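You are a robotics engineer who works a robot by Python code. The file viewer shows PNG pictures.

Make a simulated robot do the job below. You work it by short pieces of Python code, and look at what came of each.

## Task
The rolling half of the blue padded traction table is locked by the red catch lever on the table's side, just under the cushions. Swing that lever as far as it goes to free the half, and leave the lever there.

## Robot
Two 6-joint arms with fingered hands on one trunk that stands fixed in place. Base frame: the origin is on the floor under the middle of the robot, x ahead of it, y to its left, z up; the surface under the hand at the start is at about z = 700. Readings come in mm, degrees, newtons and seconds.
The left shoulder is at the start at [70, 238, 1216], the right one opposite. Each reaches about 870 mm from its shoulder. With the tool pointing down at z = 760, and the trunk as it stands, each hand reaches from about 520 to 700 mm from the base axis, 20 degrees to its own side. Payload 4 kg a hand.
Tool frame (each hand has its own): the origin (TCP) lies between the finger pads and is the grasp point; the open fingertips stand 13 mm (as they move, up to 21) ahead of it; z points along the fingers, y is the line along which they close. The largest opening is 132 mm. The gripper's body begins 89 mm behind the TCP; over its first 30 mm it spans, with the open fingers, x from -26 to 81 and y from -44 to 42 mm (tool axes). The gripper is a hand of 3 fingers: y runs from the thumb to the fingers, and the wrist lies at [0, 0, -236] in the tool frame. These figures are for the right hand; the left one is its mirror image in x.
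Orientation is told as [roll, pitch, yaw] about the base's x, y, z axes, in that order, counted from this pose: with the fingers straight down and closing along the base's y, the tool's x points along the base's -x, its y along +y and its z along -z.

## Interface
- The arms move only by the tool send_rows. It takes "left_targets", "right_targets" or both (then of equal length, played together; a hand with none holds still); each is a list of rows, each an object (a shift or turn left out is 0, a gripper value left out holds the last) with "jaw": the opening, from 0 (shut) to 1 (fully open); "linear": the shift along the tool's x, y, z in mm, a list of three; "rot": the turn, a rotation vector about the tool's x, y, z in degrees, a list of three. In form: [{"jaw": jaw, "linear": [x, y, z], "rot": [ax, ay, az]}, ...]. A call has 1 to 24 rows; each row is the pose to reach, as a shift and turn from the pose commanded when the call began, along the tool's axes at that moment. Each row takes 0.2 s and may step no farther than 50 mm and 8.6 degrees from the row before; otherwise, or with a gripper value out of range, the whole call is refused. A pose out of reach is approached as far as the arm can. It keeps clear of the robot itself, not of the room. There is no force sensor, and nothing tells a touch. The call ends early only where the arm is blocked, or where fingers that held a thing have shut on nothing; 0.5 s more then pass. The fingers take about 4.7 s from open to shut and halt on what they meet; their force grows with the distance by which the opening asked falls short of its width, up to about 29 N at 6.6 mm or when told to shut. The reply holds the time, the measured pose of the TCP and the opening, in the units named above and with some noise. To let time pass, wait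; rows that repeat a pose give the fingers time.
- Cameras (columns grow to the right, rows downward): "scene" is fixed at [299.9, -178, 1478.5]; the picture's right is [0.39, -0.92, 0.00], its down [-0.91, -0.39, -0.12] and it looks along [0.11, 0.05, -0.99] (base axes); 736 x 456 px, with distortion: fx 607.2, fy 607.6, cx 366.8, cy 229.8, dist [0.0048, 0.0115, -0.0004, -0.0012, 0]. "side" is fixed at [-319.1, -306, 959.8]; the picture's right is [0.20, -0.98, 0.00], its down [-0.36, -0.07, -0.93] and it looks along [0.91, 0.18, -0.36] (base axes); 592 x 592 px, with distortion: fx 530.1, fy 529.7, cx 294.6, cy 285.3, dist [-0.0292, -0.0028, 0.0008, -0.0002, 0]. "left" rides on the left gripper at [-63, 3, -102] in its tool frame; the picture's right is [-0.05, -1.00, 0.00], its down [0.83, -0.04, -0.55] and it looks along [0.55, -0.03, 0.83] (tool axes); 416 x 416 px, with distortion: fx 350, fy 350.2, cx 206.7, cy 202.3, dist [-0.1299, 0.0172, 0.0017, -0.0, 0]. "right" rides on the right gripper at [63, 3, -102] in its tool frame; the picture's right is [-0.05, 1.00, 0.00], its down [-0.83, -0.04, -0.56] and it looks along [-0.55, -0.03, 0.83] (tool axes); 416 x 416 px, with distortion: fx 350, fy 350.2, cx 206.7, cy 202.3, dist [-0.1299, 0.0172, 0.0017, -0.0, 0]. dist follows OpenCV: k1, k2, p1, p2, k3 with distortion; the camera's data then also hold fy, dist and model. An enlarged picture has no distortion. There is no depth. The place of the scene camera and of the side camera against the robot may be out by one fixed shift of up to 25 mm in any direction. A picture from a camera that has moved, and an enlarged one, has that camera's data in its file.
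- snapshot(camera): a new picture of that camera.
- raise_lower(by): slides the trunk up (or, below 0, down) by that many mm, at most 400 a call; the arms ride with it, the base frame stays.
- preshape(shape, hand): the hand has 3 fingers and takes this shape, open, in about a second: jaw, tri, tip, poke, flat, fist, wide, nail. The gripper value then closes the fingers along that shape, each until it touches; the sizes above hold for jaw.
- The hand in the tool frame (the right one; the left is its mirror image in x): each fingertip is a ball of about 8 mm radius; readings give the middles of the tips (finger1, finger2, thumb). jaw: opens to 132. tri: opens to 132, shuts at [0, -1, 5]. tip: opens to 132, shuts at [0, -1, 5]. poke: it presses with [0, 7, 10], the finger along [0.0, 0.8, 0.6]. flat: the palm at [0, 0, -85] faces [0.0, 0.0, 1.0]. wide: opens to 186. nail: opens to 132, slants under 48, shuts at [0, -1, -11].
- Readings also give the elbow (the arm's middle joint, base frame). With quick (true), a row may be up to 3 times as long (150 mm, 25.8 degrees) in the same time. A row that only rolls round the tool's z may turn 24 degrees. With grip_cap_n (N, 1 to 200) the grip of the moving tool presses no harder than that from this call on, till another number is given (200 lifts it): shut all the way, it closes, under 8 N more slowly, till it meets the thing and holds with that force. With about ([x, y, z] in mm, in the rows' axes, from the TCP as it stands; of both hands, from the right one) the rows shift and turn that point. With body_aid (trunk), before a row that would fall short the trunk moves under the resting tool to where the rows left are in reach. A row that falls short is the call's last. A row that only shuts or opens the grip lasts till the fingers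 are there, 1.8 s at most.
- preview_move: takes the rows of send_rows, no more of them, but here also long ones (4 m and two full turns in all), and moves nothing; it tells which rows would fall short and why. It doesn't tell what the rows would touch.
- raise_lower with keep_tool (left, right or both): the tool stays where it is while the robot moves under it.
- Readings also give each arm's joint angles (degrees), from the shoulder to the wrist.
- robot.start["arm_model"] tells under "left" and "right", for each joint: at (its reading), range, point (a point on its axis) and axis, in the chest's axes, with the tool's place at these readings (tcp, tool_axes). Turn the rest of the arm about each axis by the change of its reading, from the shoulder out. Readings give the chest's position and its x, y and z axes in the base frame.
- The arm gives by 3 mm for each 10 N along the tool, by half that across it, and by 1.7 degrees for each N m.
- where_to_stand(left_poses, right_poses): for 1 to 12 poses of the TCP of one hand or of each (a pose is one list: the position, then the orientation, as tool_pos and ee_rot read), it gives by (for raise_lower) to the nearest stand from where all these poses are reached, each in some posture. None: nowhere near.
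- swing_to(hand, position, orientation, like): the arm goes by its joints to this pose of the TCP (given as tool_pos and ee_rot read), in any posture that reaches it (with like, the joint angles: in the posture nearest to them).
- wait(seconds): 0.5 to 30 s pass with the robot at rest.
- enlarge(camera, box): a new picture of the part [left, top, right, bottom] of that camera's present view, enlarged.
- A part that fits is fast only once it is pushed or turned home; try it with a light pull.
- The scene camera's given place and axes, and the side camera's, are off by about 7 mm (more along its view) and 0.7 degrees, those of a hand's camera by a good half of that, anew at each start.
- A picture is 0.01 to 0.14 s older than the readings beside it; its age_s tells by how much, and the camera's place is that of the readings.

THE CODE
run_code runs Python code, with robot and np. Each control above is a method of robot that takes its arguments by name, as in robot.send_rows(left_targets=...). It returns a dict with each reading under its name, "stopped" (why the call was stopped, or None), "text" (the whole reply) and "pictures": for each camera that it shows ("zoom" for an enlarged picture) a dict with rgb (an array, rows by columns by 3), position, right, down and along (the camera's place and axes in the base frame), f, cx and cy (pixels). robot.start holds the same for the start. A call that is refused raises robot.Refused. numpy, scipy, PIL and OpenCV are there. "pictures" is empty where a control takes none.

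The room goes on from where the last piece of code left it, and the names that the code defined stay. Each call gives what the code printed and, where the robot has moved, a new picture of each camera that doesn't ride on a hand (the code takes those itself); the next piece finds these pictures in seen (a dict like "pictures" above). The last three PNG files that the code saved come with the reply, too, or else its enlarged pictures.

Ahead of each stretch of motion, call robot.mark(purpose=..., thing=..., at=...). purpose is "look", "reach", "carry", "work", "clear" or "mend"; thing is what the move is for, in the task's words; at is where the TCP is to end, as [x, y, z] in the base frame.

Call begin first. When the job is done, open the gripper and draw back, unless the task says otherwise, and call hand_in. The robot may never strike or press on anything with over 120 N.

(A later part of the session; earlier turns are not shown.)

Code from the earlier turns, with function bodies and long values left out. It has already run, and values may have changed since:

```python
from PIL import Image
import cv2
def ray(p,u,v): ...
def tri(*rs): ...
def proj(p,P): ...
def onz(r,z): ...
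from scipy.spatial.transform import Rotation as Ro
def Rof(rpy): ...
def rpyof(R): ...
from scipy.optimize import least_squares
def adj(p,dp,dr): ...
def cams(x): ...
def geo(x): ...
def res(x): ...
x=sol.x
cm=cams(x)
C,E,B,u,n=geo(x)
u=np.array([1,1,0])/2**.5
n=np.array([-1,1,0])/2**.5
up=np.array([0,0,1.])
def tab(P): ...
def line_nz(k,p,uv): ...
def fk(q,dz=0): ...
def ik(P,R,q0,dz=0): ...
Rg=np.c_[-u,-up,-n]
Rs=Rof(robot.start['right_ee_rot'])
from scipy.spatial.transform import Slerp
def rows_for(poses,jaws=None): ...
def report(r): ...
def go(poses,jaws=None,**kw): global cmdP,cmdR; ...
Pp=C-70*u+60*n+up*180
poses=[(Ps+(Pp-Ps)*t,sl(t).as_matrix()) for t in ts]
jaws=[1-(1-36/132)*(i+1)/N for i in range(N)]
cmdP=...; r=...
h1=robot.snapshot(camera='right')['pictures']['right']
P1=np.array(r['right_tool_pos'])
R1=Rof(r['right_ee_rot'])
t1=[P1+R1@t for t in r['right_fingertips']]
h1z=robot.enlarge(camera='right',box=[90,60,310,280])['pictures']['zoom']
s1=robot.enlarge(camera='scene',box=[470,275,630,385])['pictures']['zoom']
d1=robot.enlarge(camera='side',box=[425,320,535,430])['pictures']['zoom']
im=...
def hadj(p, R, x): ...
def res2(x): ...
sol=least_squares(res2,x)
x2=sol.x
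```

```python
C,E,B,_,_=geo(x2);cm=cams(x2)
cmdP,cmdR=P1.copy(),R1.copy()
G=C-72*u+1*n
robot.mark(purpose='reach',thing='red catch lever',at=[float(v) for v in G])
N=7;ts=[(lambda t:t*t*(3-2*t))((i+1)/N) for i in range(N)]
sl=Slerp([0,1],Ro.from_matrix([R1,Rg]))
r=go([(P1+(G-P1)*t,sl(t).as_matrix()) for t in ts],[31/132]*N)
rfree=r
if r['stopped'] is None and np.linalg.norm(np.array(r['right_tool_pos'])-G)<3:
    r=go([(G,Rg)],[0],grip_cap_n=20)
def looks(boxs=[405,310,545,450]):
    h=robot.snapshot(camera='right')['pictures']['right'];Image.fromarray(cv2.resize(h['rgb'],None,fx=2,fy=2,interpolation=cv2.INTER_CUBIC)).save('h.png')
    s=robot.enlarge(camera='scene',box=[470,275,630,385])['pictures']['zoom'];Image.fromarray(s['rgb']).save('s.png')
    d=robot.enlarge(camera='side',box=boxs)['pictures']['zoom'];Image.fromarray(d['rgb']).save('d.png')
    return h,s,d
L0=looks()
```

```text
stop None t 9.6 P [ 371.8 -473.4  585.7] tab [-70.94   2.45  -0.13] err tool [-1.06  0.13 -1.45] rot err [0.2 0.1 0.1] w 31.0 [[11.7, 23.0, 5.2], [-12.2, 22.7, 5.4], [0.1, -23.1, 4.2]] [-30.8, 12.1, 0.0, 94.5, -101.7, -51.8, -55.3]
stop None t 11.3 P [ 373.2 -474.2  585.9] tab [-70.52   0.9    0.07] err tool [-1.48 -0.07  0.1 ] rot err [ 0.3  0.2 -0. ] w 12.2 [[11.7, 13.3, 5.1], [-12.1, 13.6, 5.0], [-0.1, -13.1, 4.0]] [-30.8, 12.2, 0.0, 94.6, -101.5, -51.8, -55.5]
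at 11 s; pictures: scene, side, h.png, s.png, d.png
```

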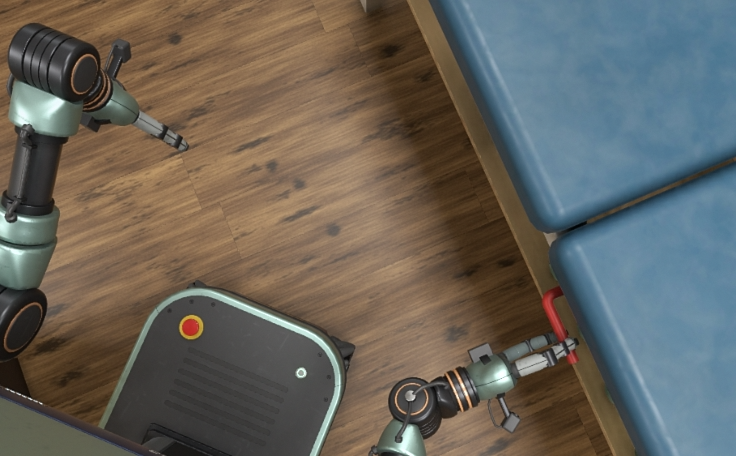

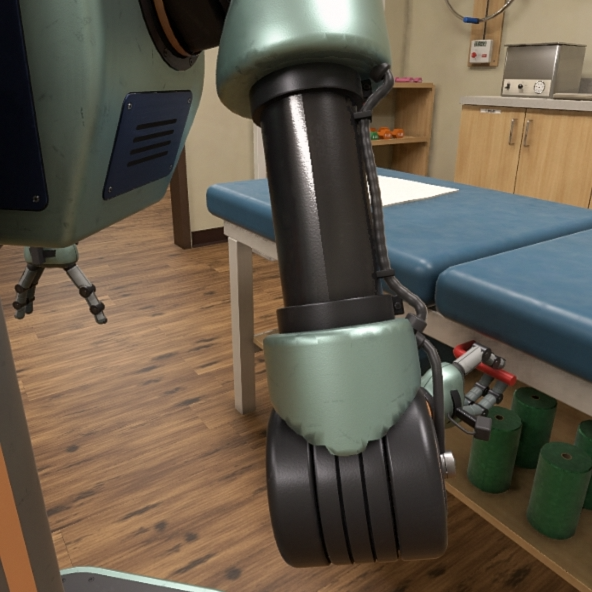

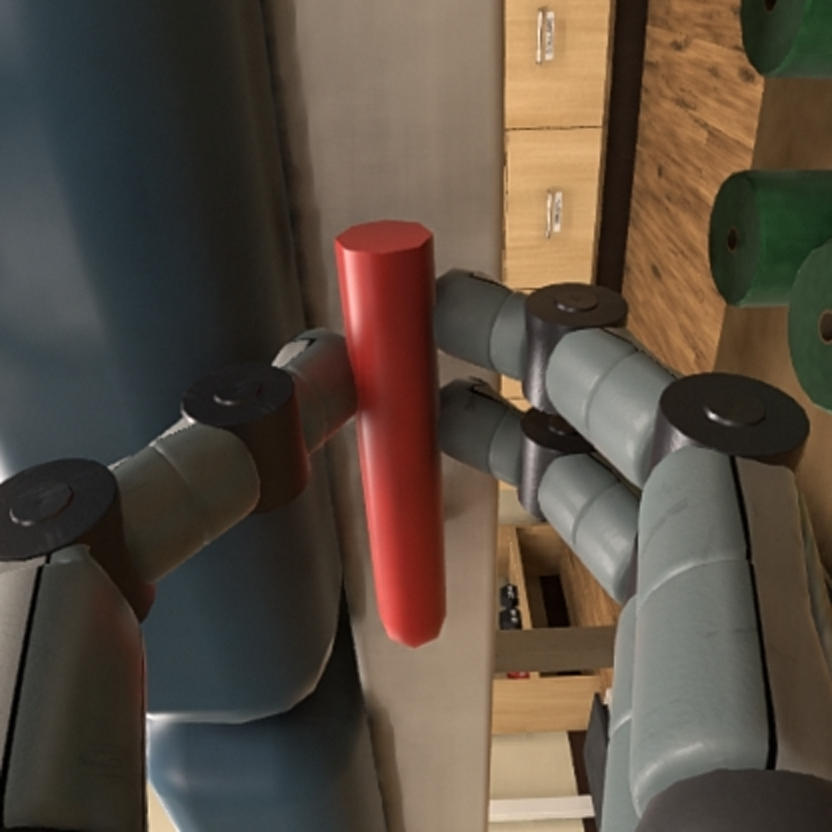

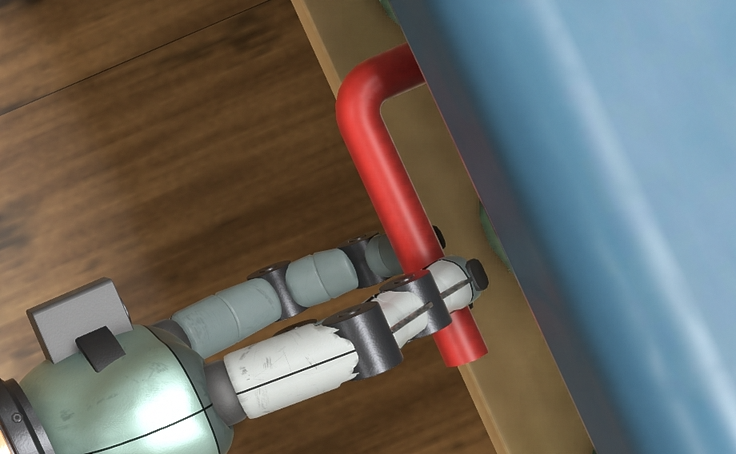

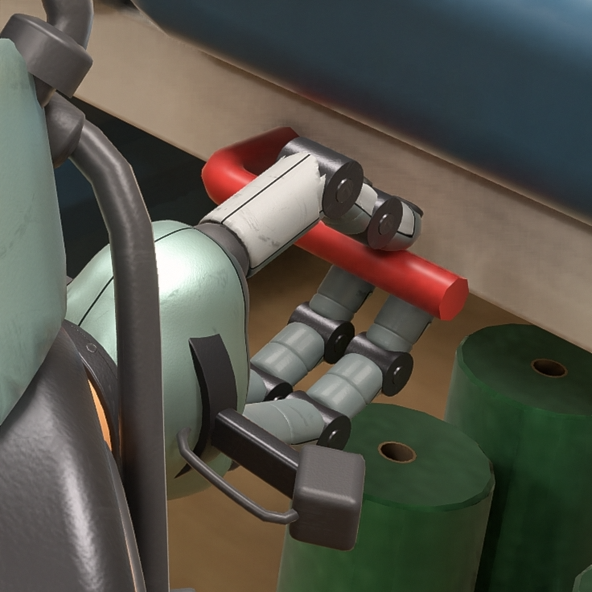

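```python
def arc(th):
    M=Ro.from_rotvec(-n*np.radians(th)).as_matrix();return (C+M@(G0-C),M@Rg)
G0=C-70.8*u+1*n; cmdP=G0.copy()
robot.mark(purpose='work',thing='red catch lever',at=[float(v) for v in arc(8)[0]])
r=go([arc(t) for t in (2,5,8)])
L1=looks()
```

```text
stop None t 12.2 P [ 374.5 -473.5  576. ] tab [-69.1    0.47  -9.83] err tool [-1.    0.11  0.53] rot err [ 0.31  0.1  -0.1 ] w 12.1 [[11.7, 13.3, 5.1], [-12.1, 13.6, 5.0], [-0.1, -13.1, 4.0]] [-29.6, 11.6, 0.0, 91.8, -103.6, -52.0, -45.4]
at 12 s; pictures: scene, side, h.png, s.png, d.png
```

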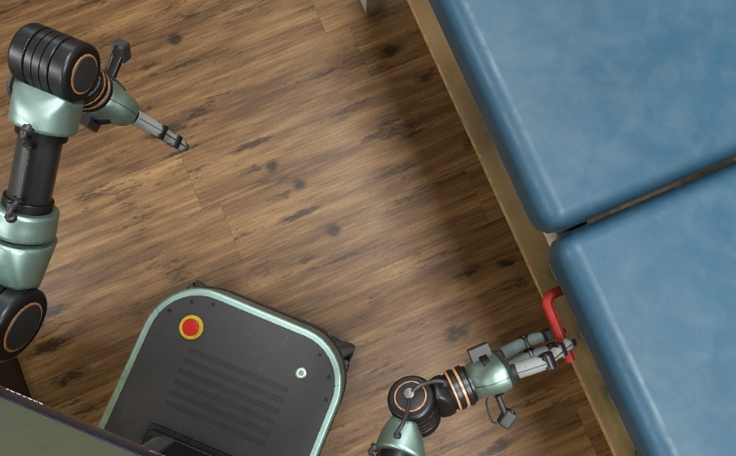

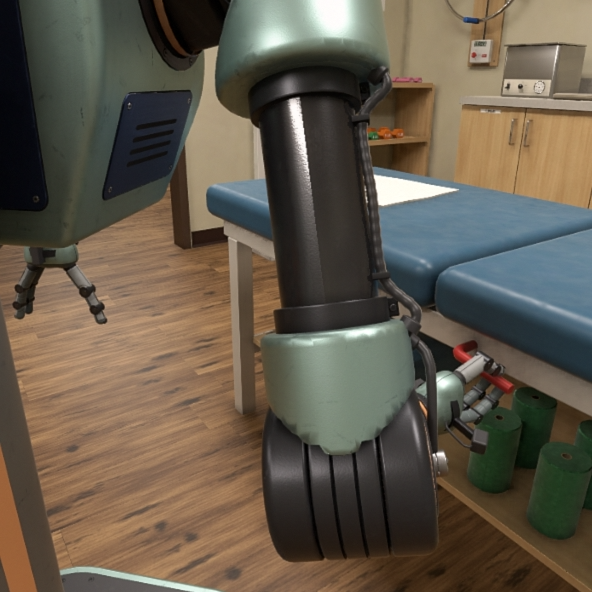

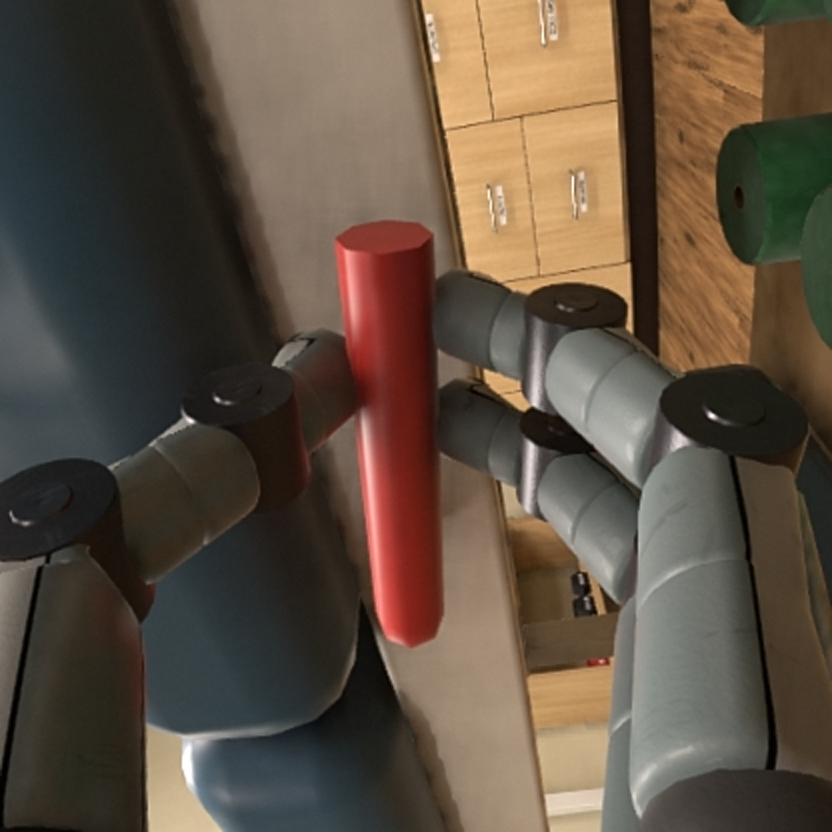

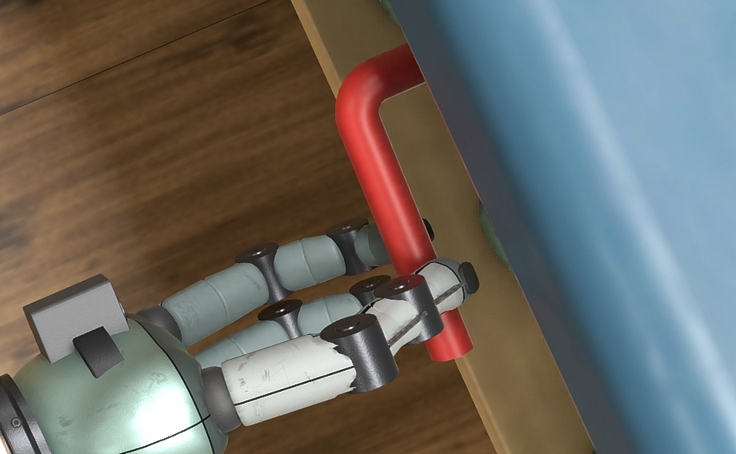

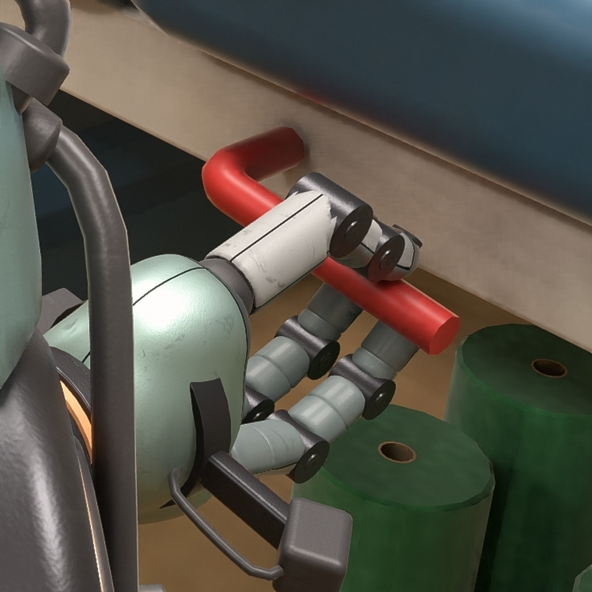

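```python
robot.mark(purpose='work',thing='red catch lever',at=[float(v) for v in arc(90)[0]])
def lag(r):
    P=np.array(r['right_tool_pos']);R=Rof(r['right_ee_rot'])
    return cmdR.T@(P-cmdP),Ro.from_matrix(cmdR.T@R).as_rotvec(degrees=True)
def hit(r):
    e,w=lag(r)
    return r['stopped'] is not None or e[1]<-1.5 or np.linalg.norm(e)>3.5 or np.linalg.norm(w)>1.2 or abs(r['right_gripper_width']-12.1)>1.5 or abs(r['right_fingertips'][2][1]+13.1)>1.5
r=go([arc(t) for t in (12,17,22,27,32)]);th=32
while not hit(r) and th<96:
    r=go([arc(th+4),arc(th+8)]);th+=8;print(th)
L2=looks([390,320,540,470])
```

```text
stop None t 13.8 P [ 381.5 -466.7  547.7] tab [-59.35   0.33 -38.13] err tool [-0.27  0.88  0.67] rot err [0.35 0.09 0.2 ] w 12.1 [[11.7, 13.3, 5.1], [-12.1, 13.6, 5.0], [-0.1, -13.1, 4.0]] [-25.6, 9.2, 0.0, 83.8, -109.0, -52.6, -16.0]
stop None t 14.5 P [ 384.5 -461.9  538.7] tab [-53.83   1.6  -47.13] err tool [ 0.73  1.5  -0.6 ] rot err [0.46 0.31 0.5 ] w 12.1 [[11.7, 13.3, 5.1], [-12.1, 13.6, 5.0], [-0.1, -13.1, 4.0]] [-23.9, 8.1, 0.0, 81.2, -110.6, -52.8, -6.7]
40
stop None t 15.4 P [ 389.6 -457.7  532.1] tab [-47.25   0.97 -53.73] err tool [0.75 0.83 0.03] rot err [0.45 0.13 0.1 ] w 12.1 [[11.7, 13.3, 5.1], [-12.1, 13.6, 5.0], [-0.1, -13.1, 4.0]] [-22.4, 7.2, 0.0, 78.8, -112.2, -53.2, 2.0]
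48
stop None t 16.2 P [ 394.8 -452.6  526.1] tab [-39.97   0.9  -59.73] err tool [1.07 0.26 0.1 ] rot err [ 0.43  0.22 -0.1 ] w 11.9 [[11.7, 13.3, 5.1], [-12.1, 13.6, 5.0], [-0.1, -13.1, 4.0]] [-20.9, 6.3, 0.0, 76.8, -113.4, -53.3, 10.4]
56
stop None t 17.1 P [ 400.3 -446.7  520.8] tab [-31.91   1.18 -65.03] err tool [ 1.63 -0.17 -0.18] rot err [ 0.22 -0.09  0.1 ] w 11.9 [[11.7, 13.3, 5.1], [-12.1, 13.6, 5.0], [-0.1, -13.1, 4.0]] [-19.6, 5.5, 0.0, 74.8, -114.9, -53.5, 19.4]
64
stop None t 17.9 P [ 407.3 -441.8  516.7] tab [-23.5   -0.31 -69.13] err tool [ 2.2  -0.98  1.31] rot err [ 0.53 -0.19 -0.1 ] w 11.9 [[12.1, 13.3, 4.2], [-12.7, 13.7, 4.2], [-0.1, -13.1, 4.0]] [-18.0, 4.5, 0.0, 72.8, -116.1, -54.2, 27.7]
72
stop None t 18.8 P [ 409.7 -437.   516.9] tab [-18.4    1.39 -68.93] err tool [ 0.28 -6.16 -0.39] rot err [ 0.84 -0.41 -0.29] w 12.8 [[12.2, 8.5, 2.0], [-12.1, 10.4, 4.4], [-0.1, -18.2, 5.6]] [-17.1, 3.8, 0.0, 71.8, -116.6, -54.6, 35.2]
80
at 19 s; pictures: scene, side, h.png, s.png, d.png
```

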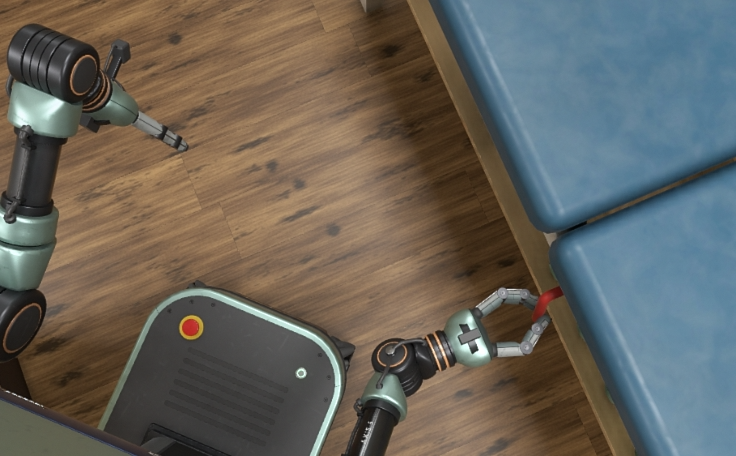

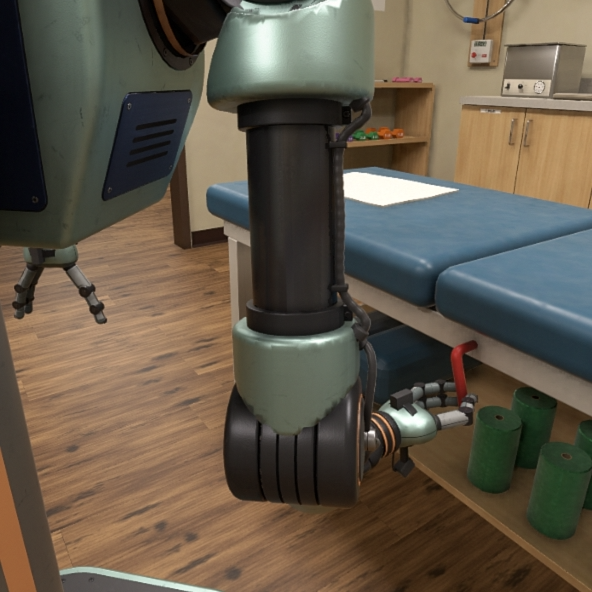

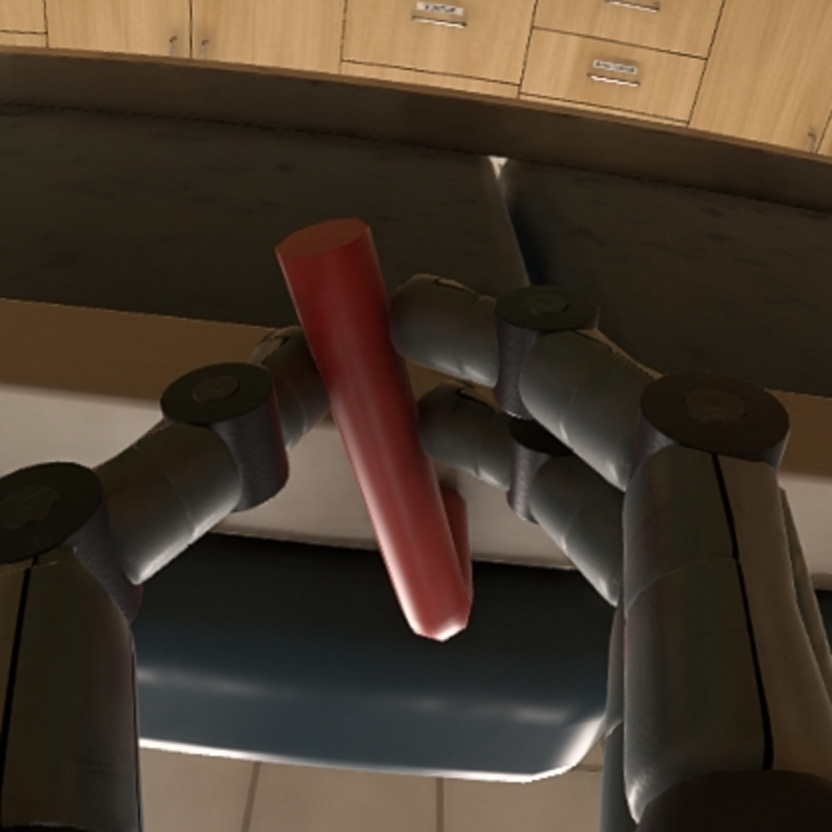

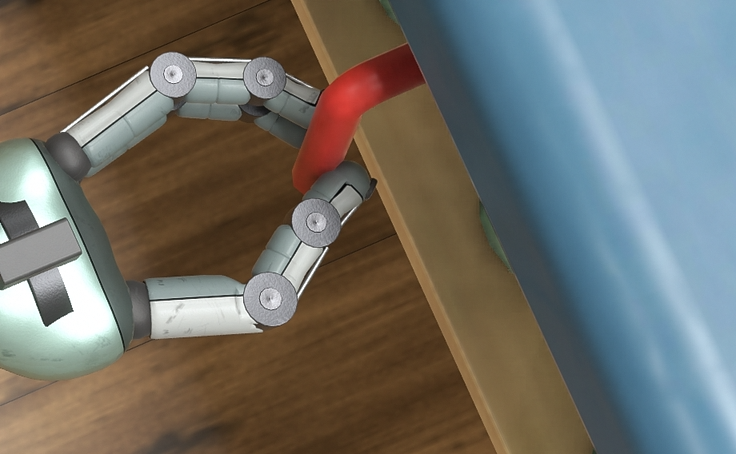

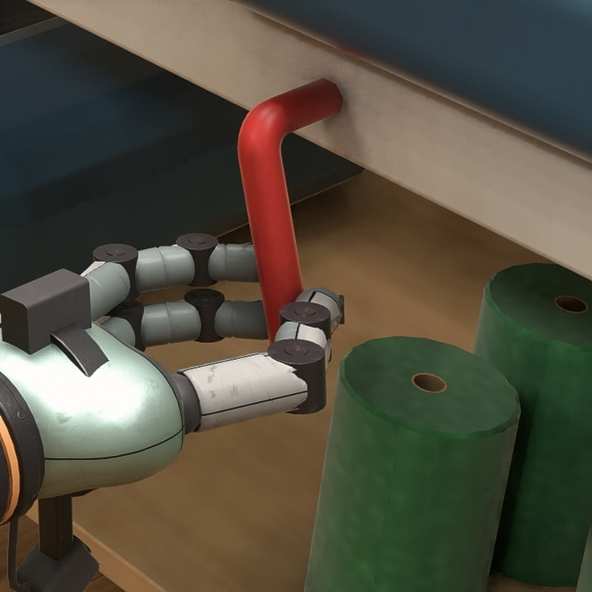

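```python
Pe,Re=arc(73);Pf=Pe+100*n
robot.mark(purpose='clear',thing='red catch lever',at=[float(v) for v in Pf])
r=go([arc(t) for t in (79.3,78.3,77,75.5,74,73)],[44/132]*6)
if r['stopped'] is None and r['right_gripper_width']>36:
    N=7;ts=[(lambda t:t*t*(3-2*t))((i+1)/N) for i in range(N)]
    r=go([(Pe+(Pf-Pe)*t,Re) for t in ts])
L3=looks([390,320,540,470])
```

```text
stop None t 20.4 P [ 408.6 -438.3  517.4] tab [-20.1    1.25 -68.43] err tool [ 0.51  0.78 -0.25] rot err [ 0.2  -0.03  0.1 ] w 45.1 [[12.1, 30.2, 4.7], [-11.9, 28.8, 5.0], [0.1, -31.0, 4.5]] [-18.0, 4.3, 0.0, 72.9, -116.1, -53.8, 28.5]
stop None t 22.1 P [ 339.8 -366.4  517.3] tab [-17.91 100.74 -68.53] err tool [-0.03  2.91  0.26] rot err [0.3  0.03 0.1 ] w 44.6 [[12.1, 30.2, 4.7], [-11.9, 28.8, 5.0], [0.1, -31.0, 4.5]] [-28.1, -5.3, 0.0, 78.8, -127.0, -57.9, 31.5]
at 22 s; pictures: scene, side, h.png, s.png, d.png
```

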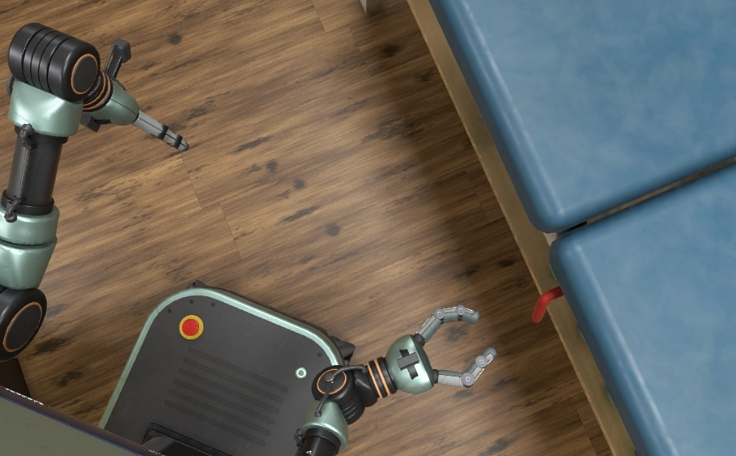

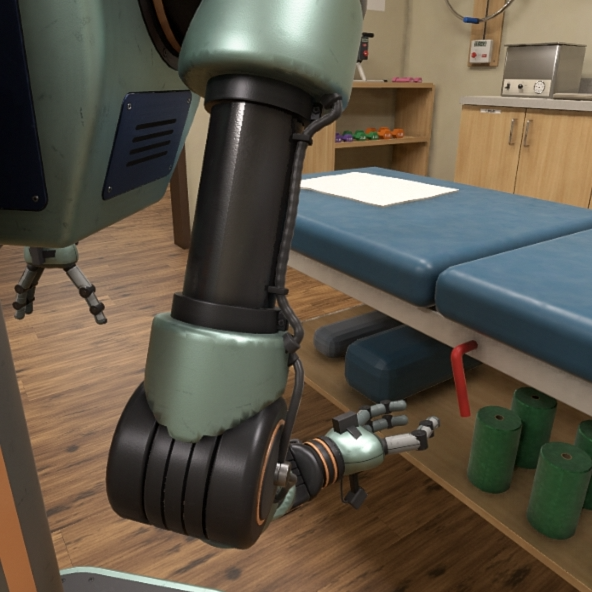

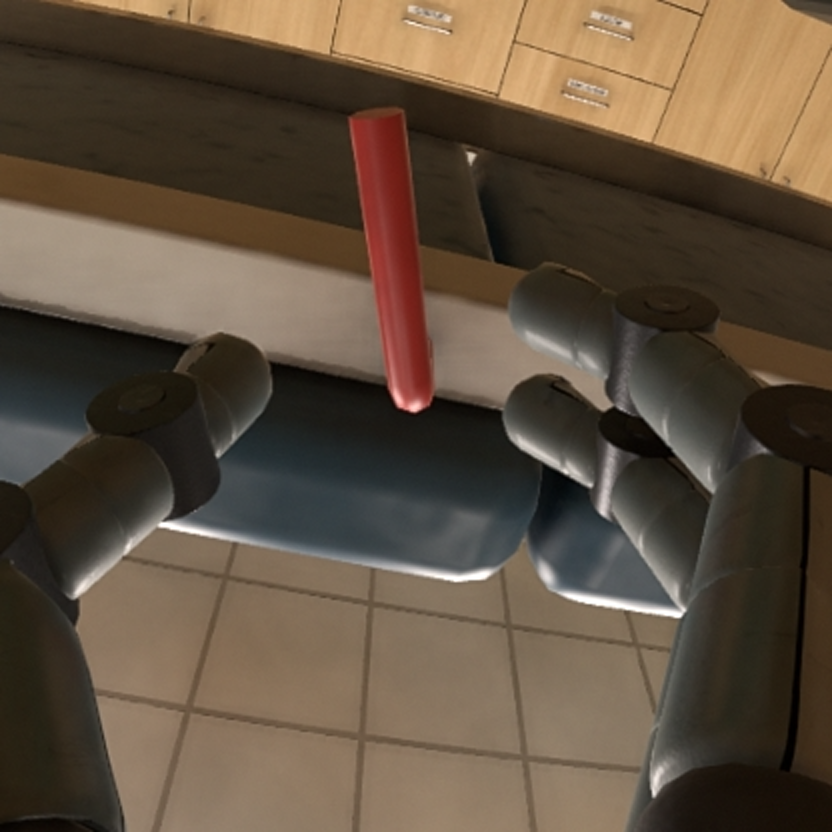

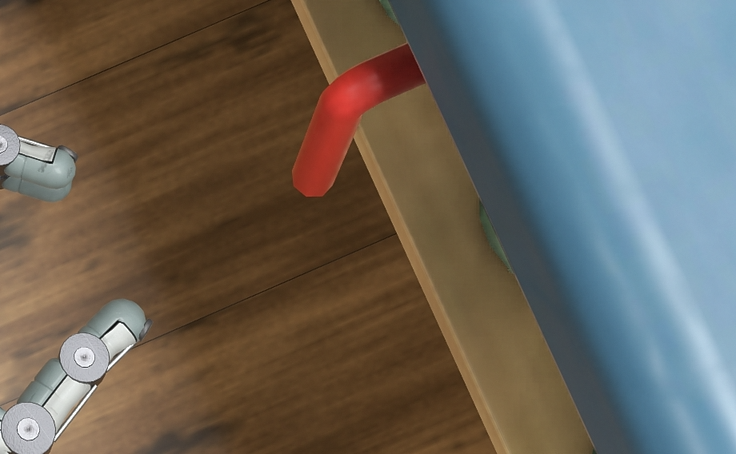

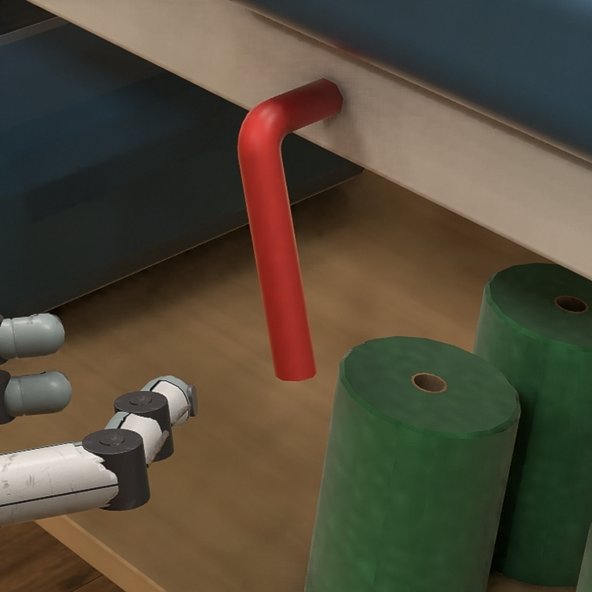

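```python
for nm,L in (('pressed',L2),('free',L3)):
    d=L[2];im=d['rgb'].astype(float);m=(im[...,0]>1.9*im[...,1])&(im[...,0]>50);out=[]
    for v in (200,230,260,280):
        cs=np.where(m[v,220:340])[0]+220;o,dd=ray(adj(d,*cm['side']),(cs.min()+cs.max())/2,v)
        t=tab(o+dd*((C-o)@n)/(dd@n));out.append((int(cs.min()),int(cs.max()),round(float(np.degrees(np.arctan2(-t[2],-t[0]))),1)))
    print(nm,out)
```

```text
pressed [(246, 287, 74.1), (250, 292, 73.3), (257, 297, 72.1), (259, 300, 72.2)]
free [(246, 287, 74.1), (250, 292, 73.3), (255, 297, 72.6), (259, 300, 72.2)]
at 22 s; pictures: none, as the robot has not moved
```

Request:
hand_in()

```text
Handed in.
```

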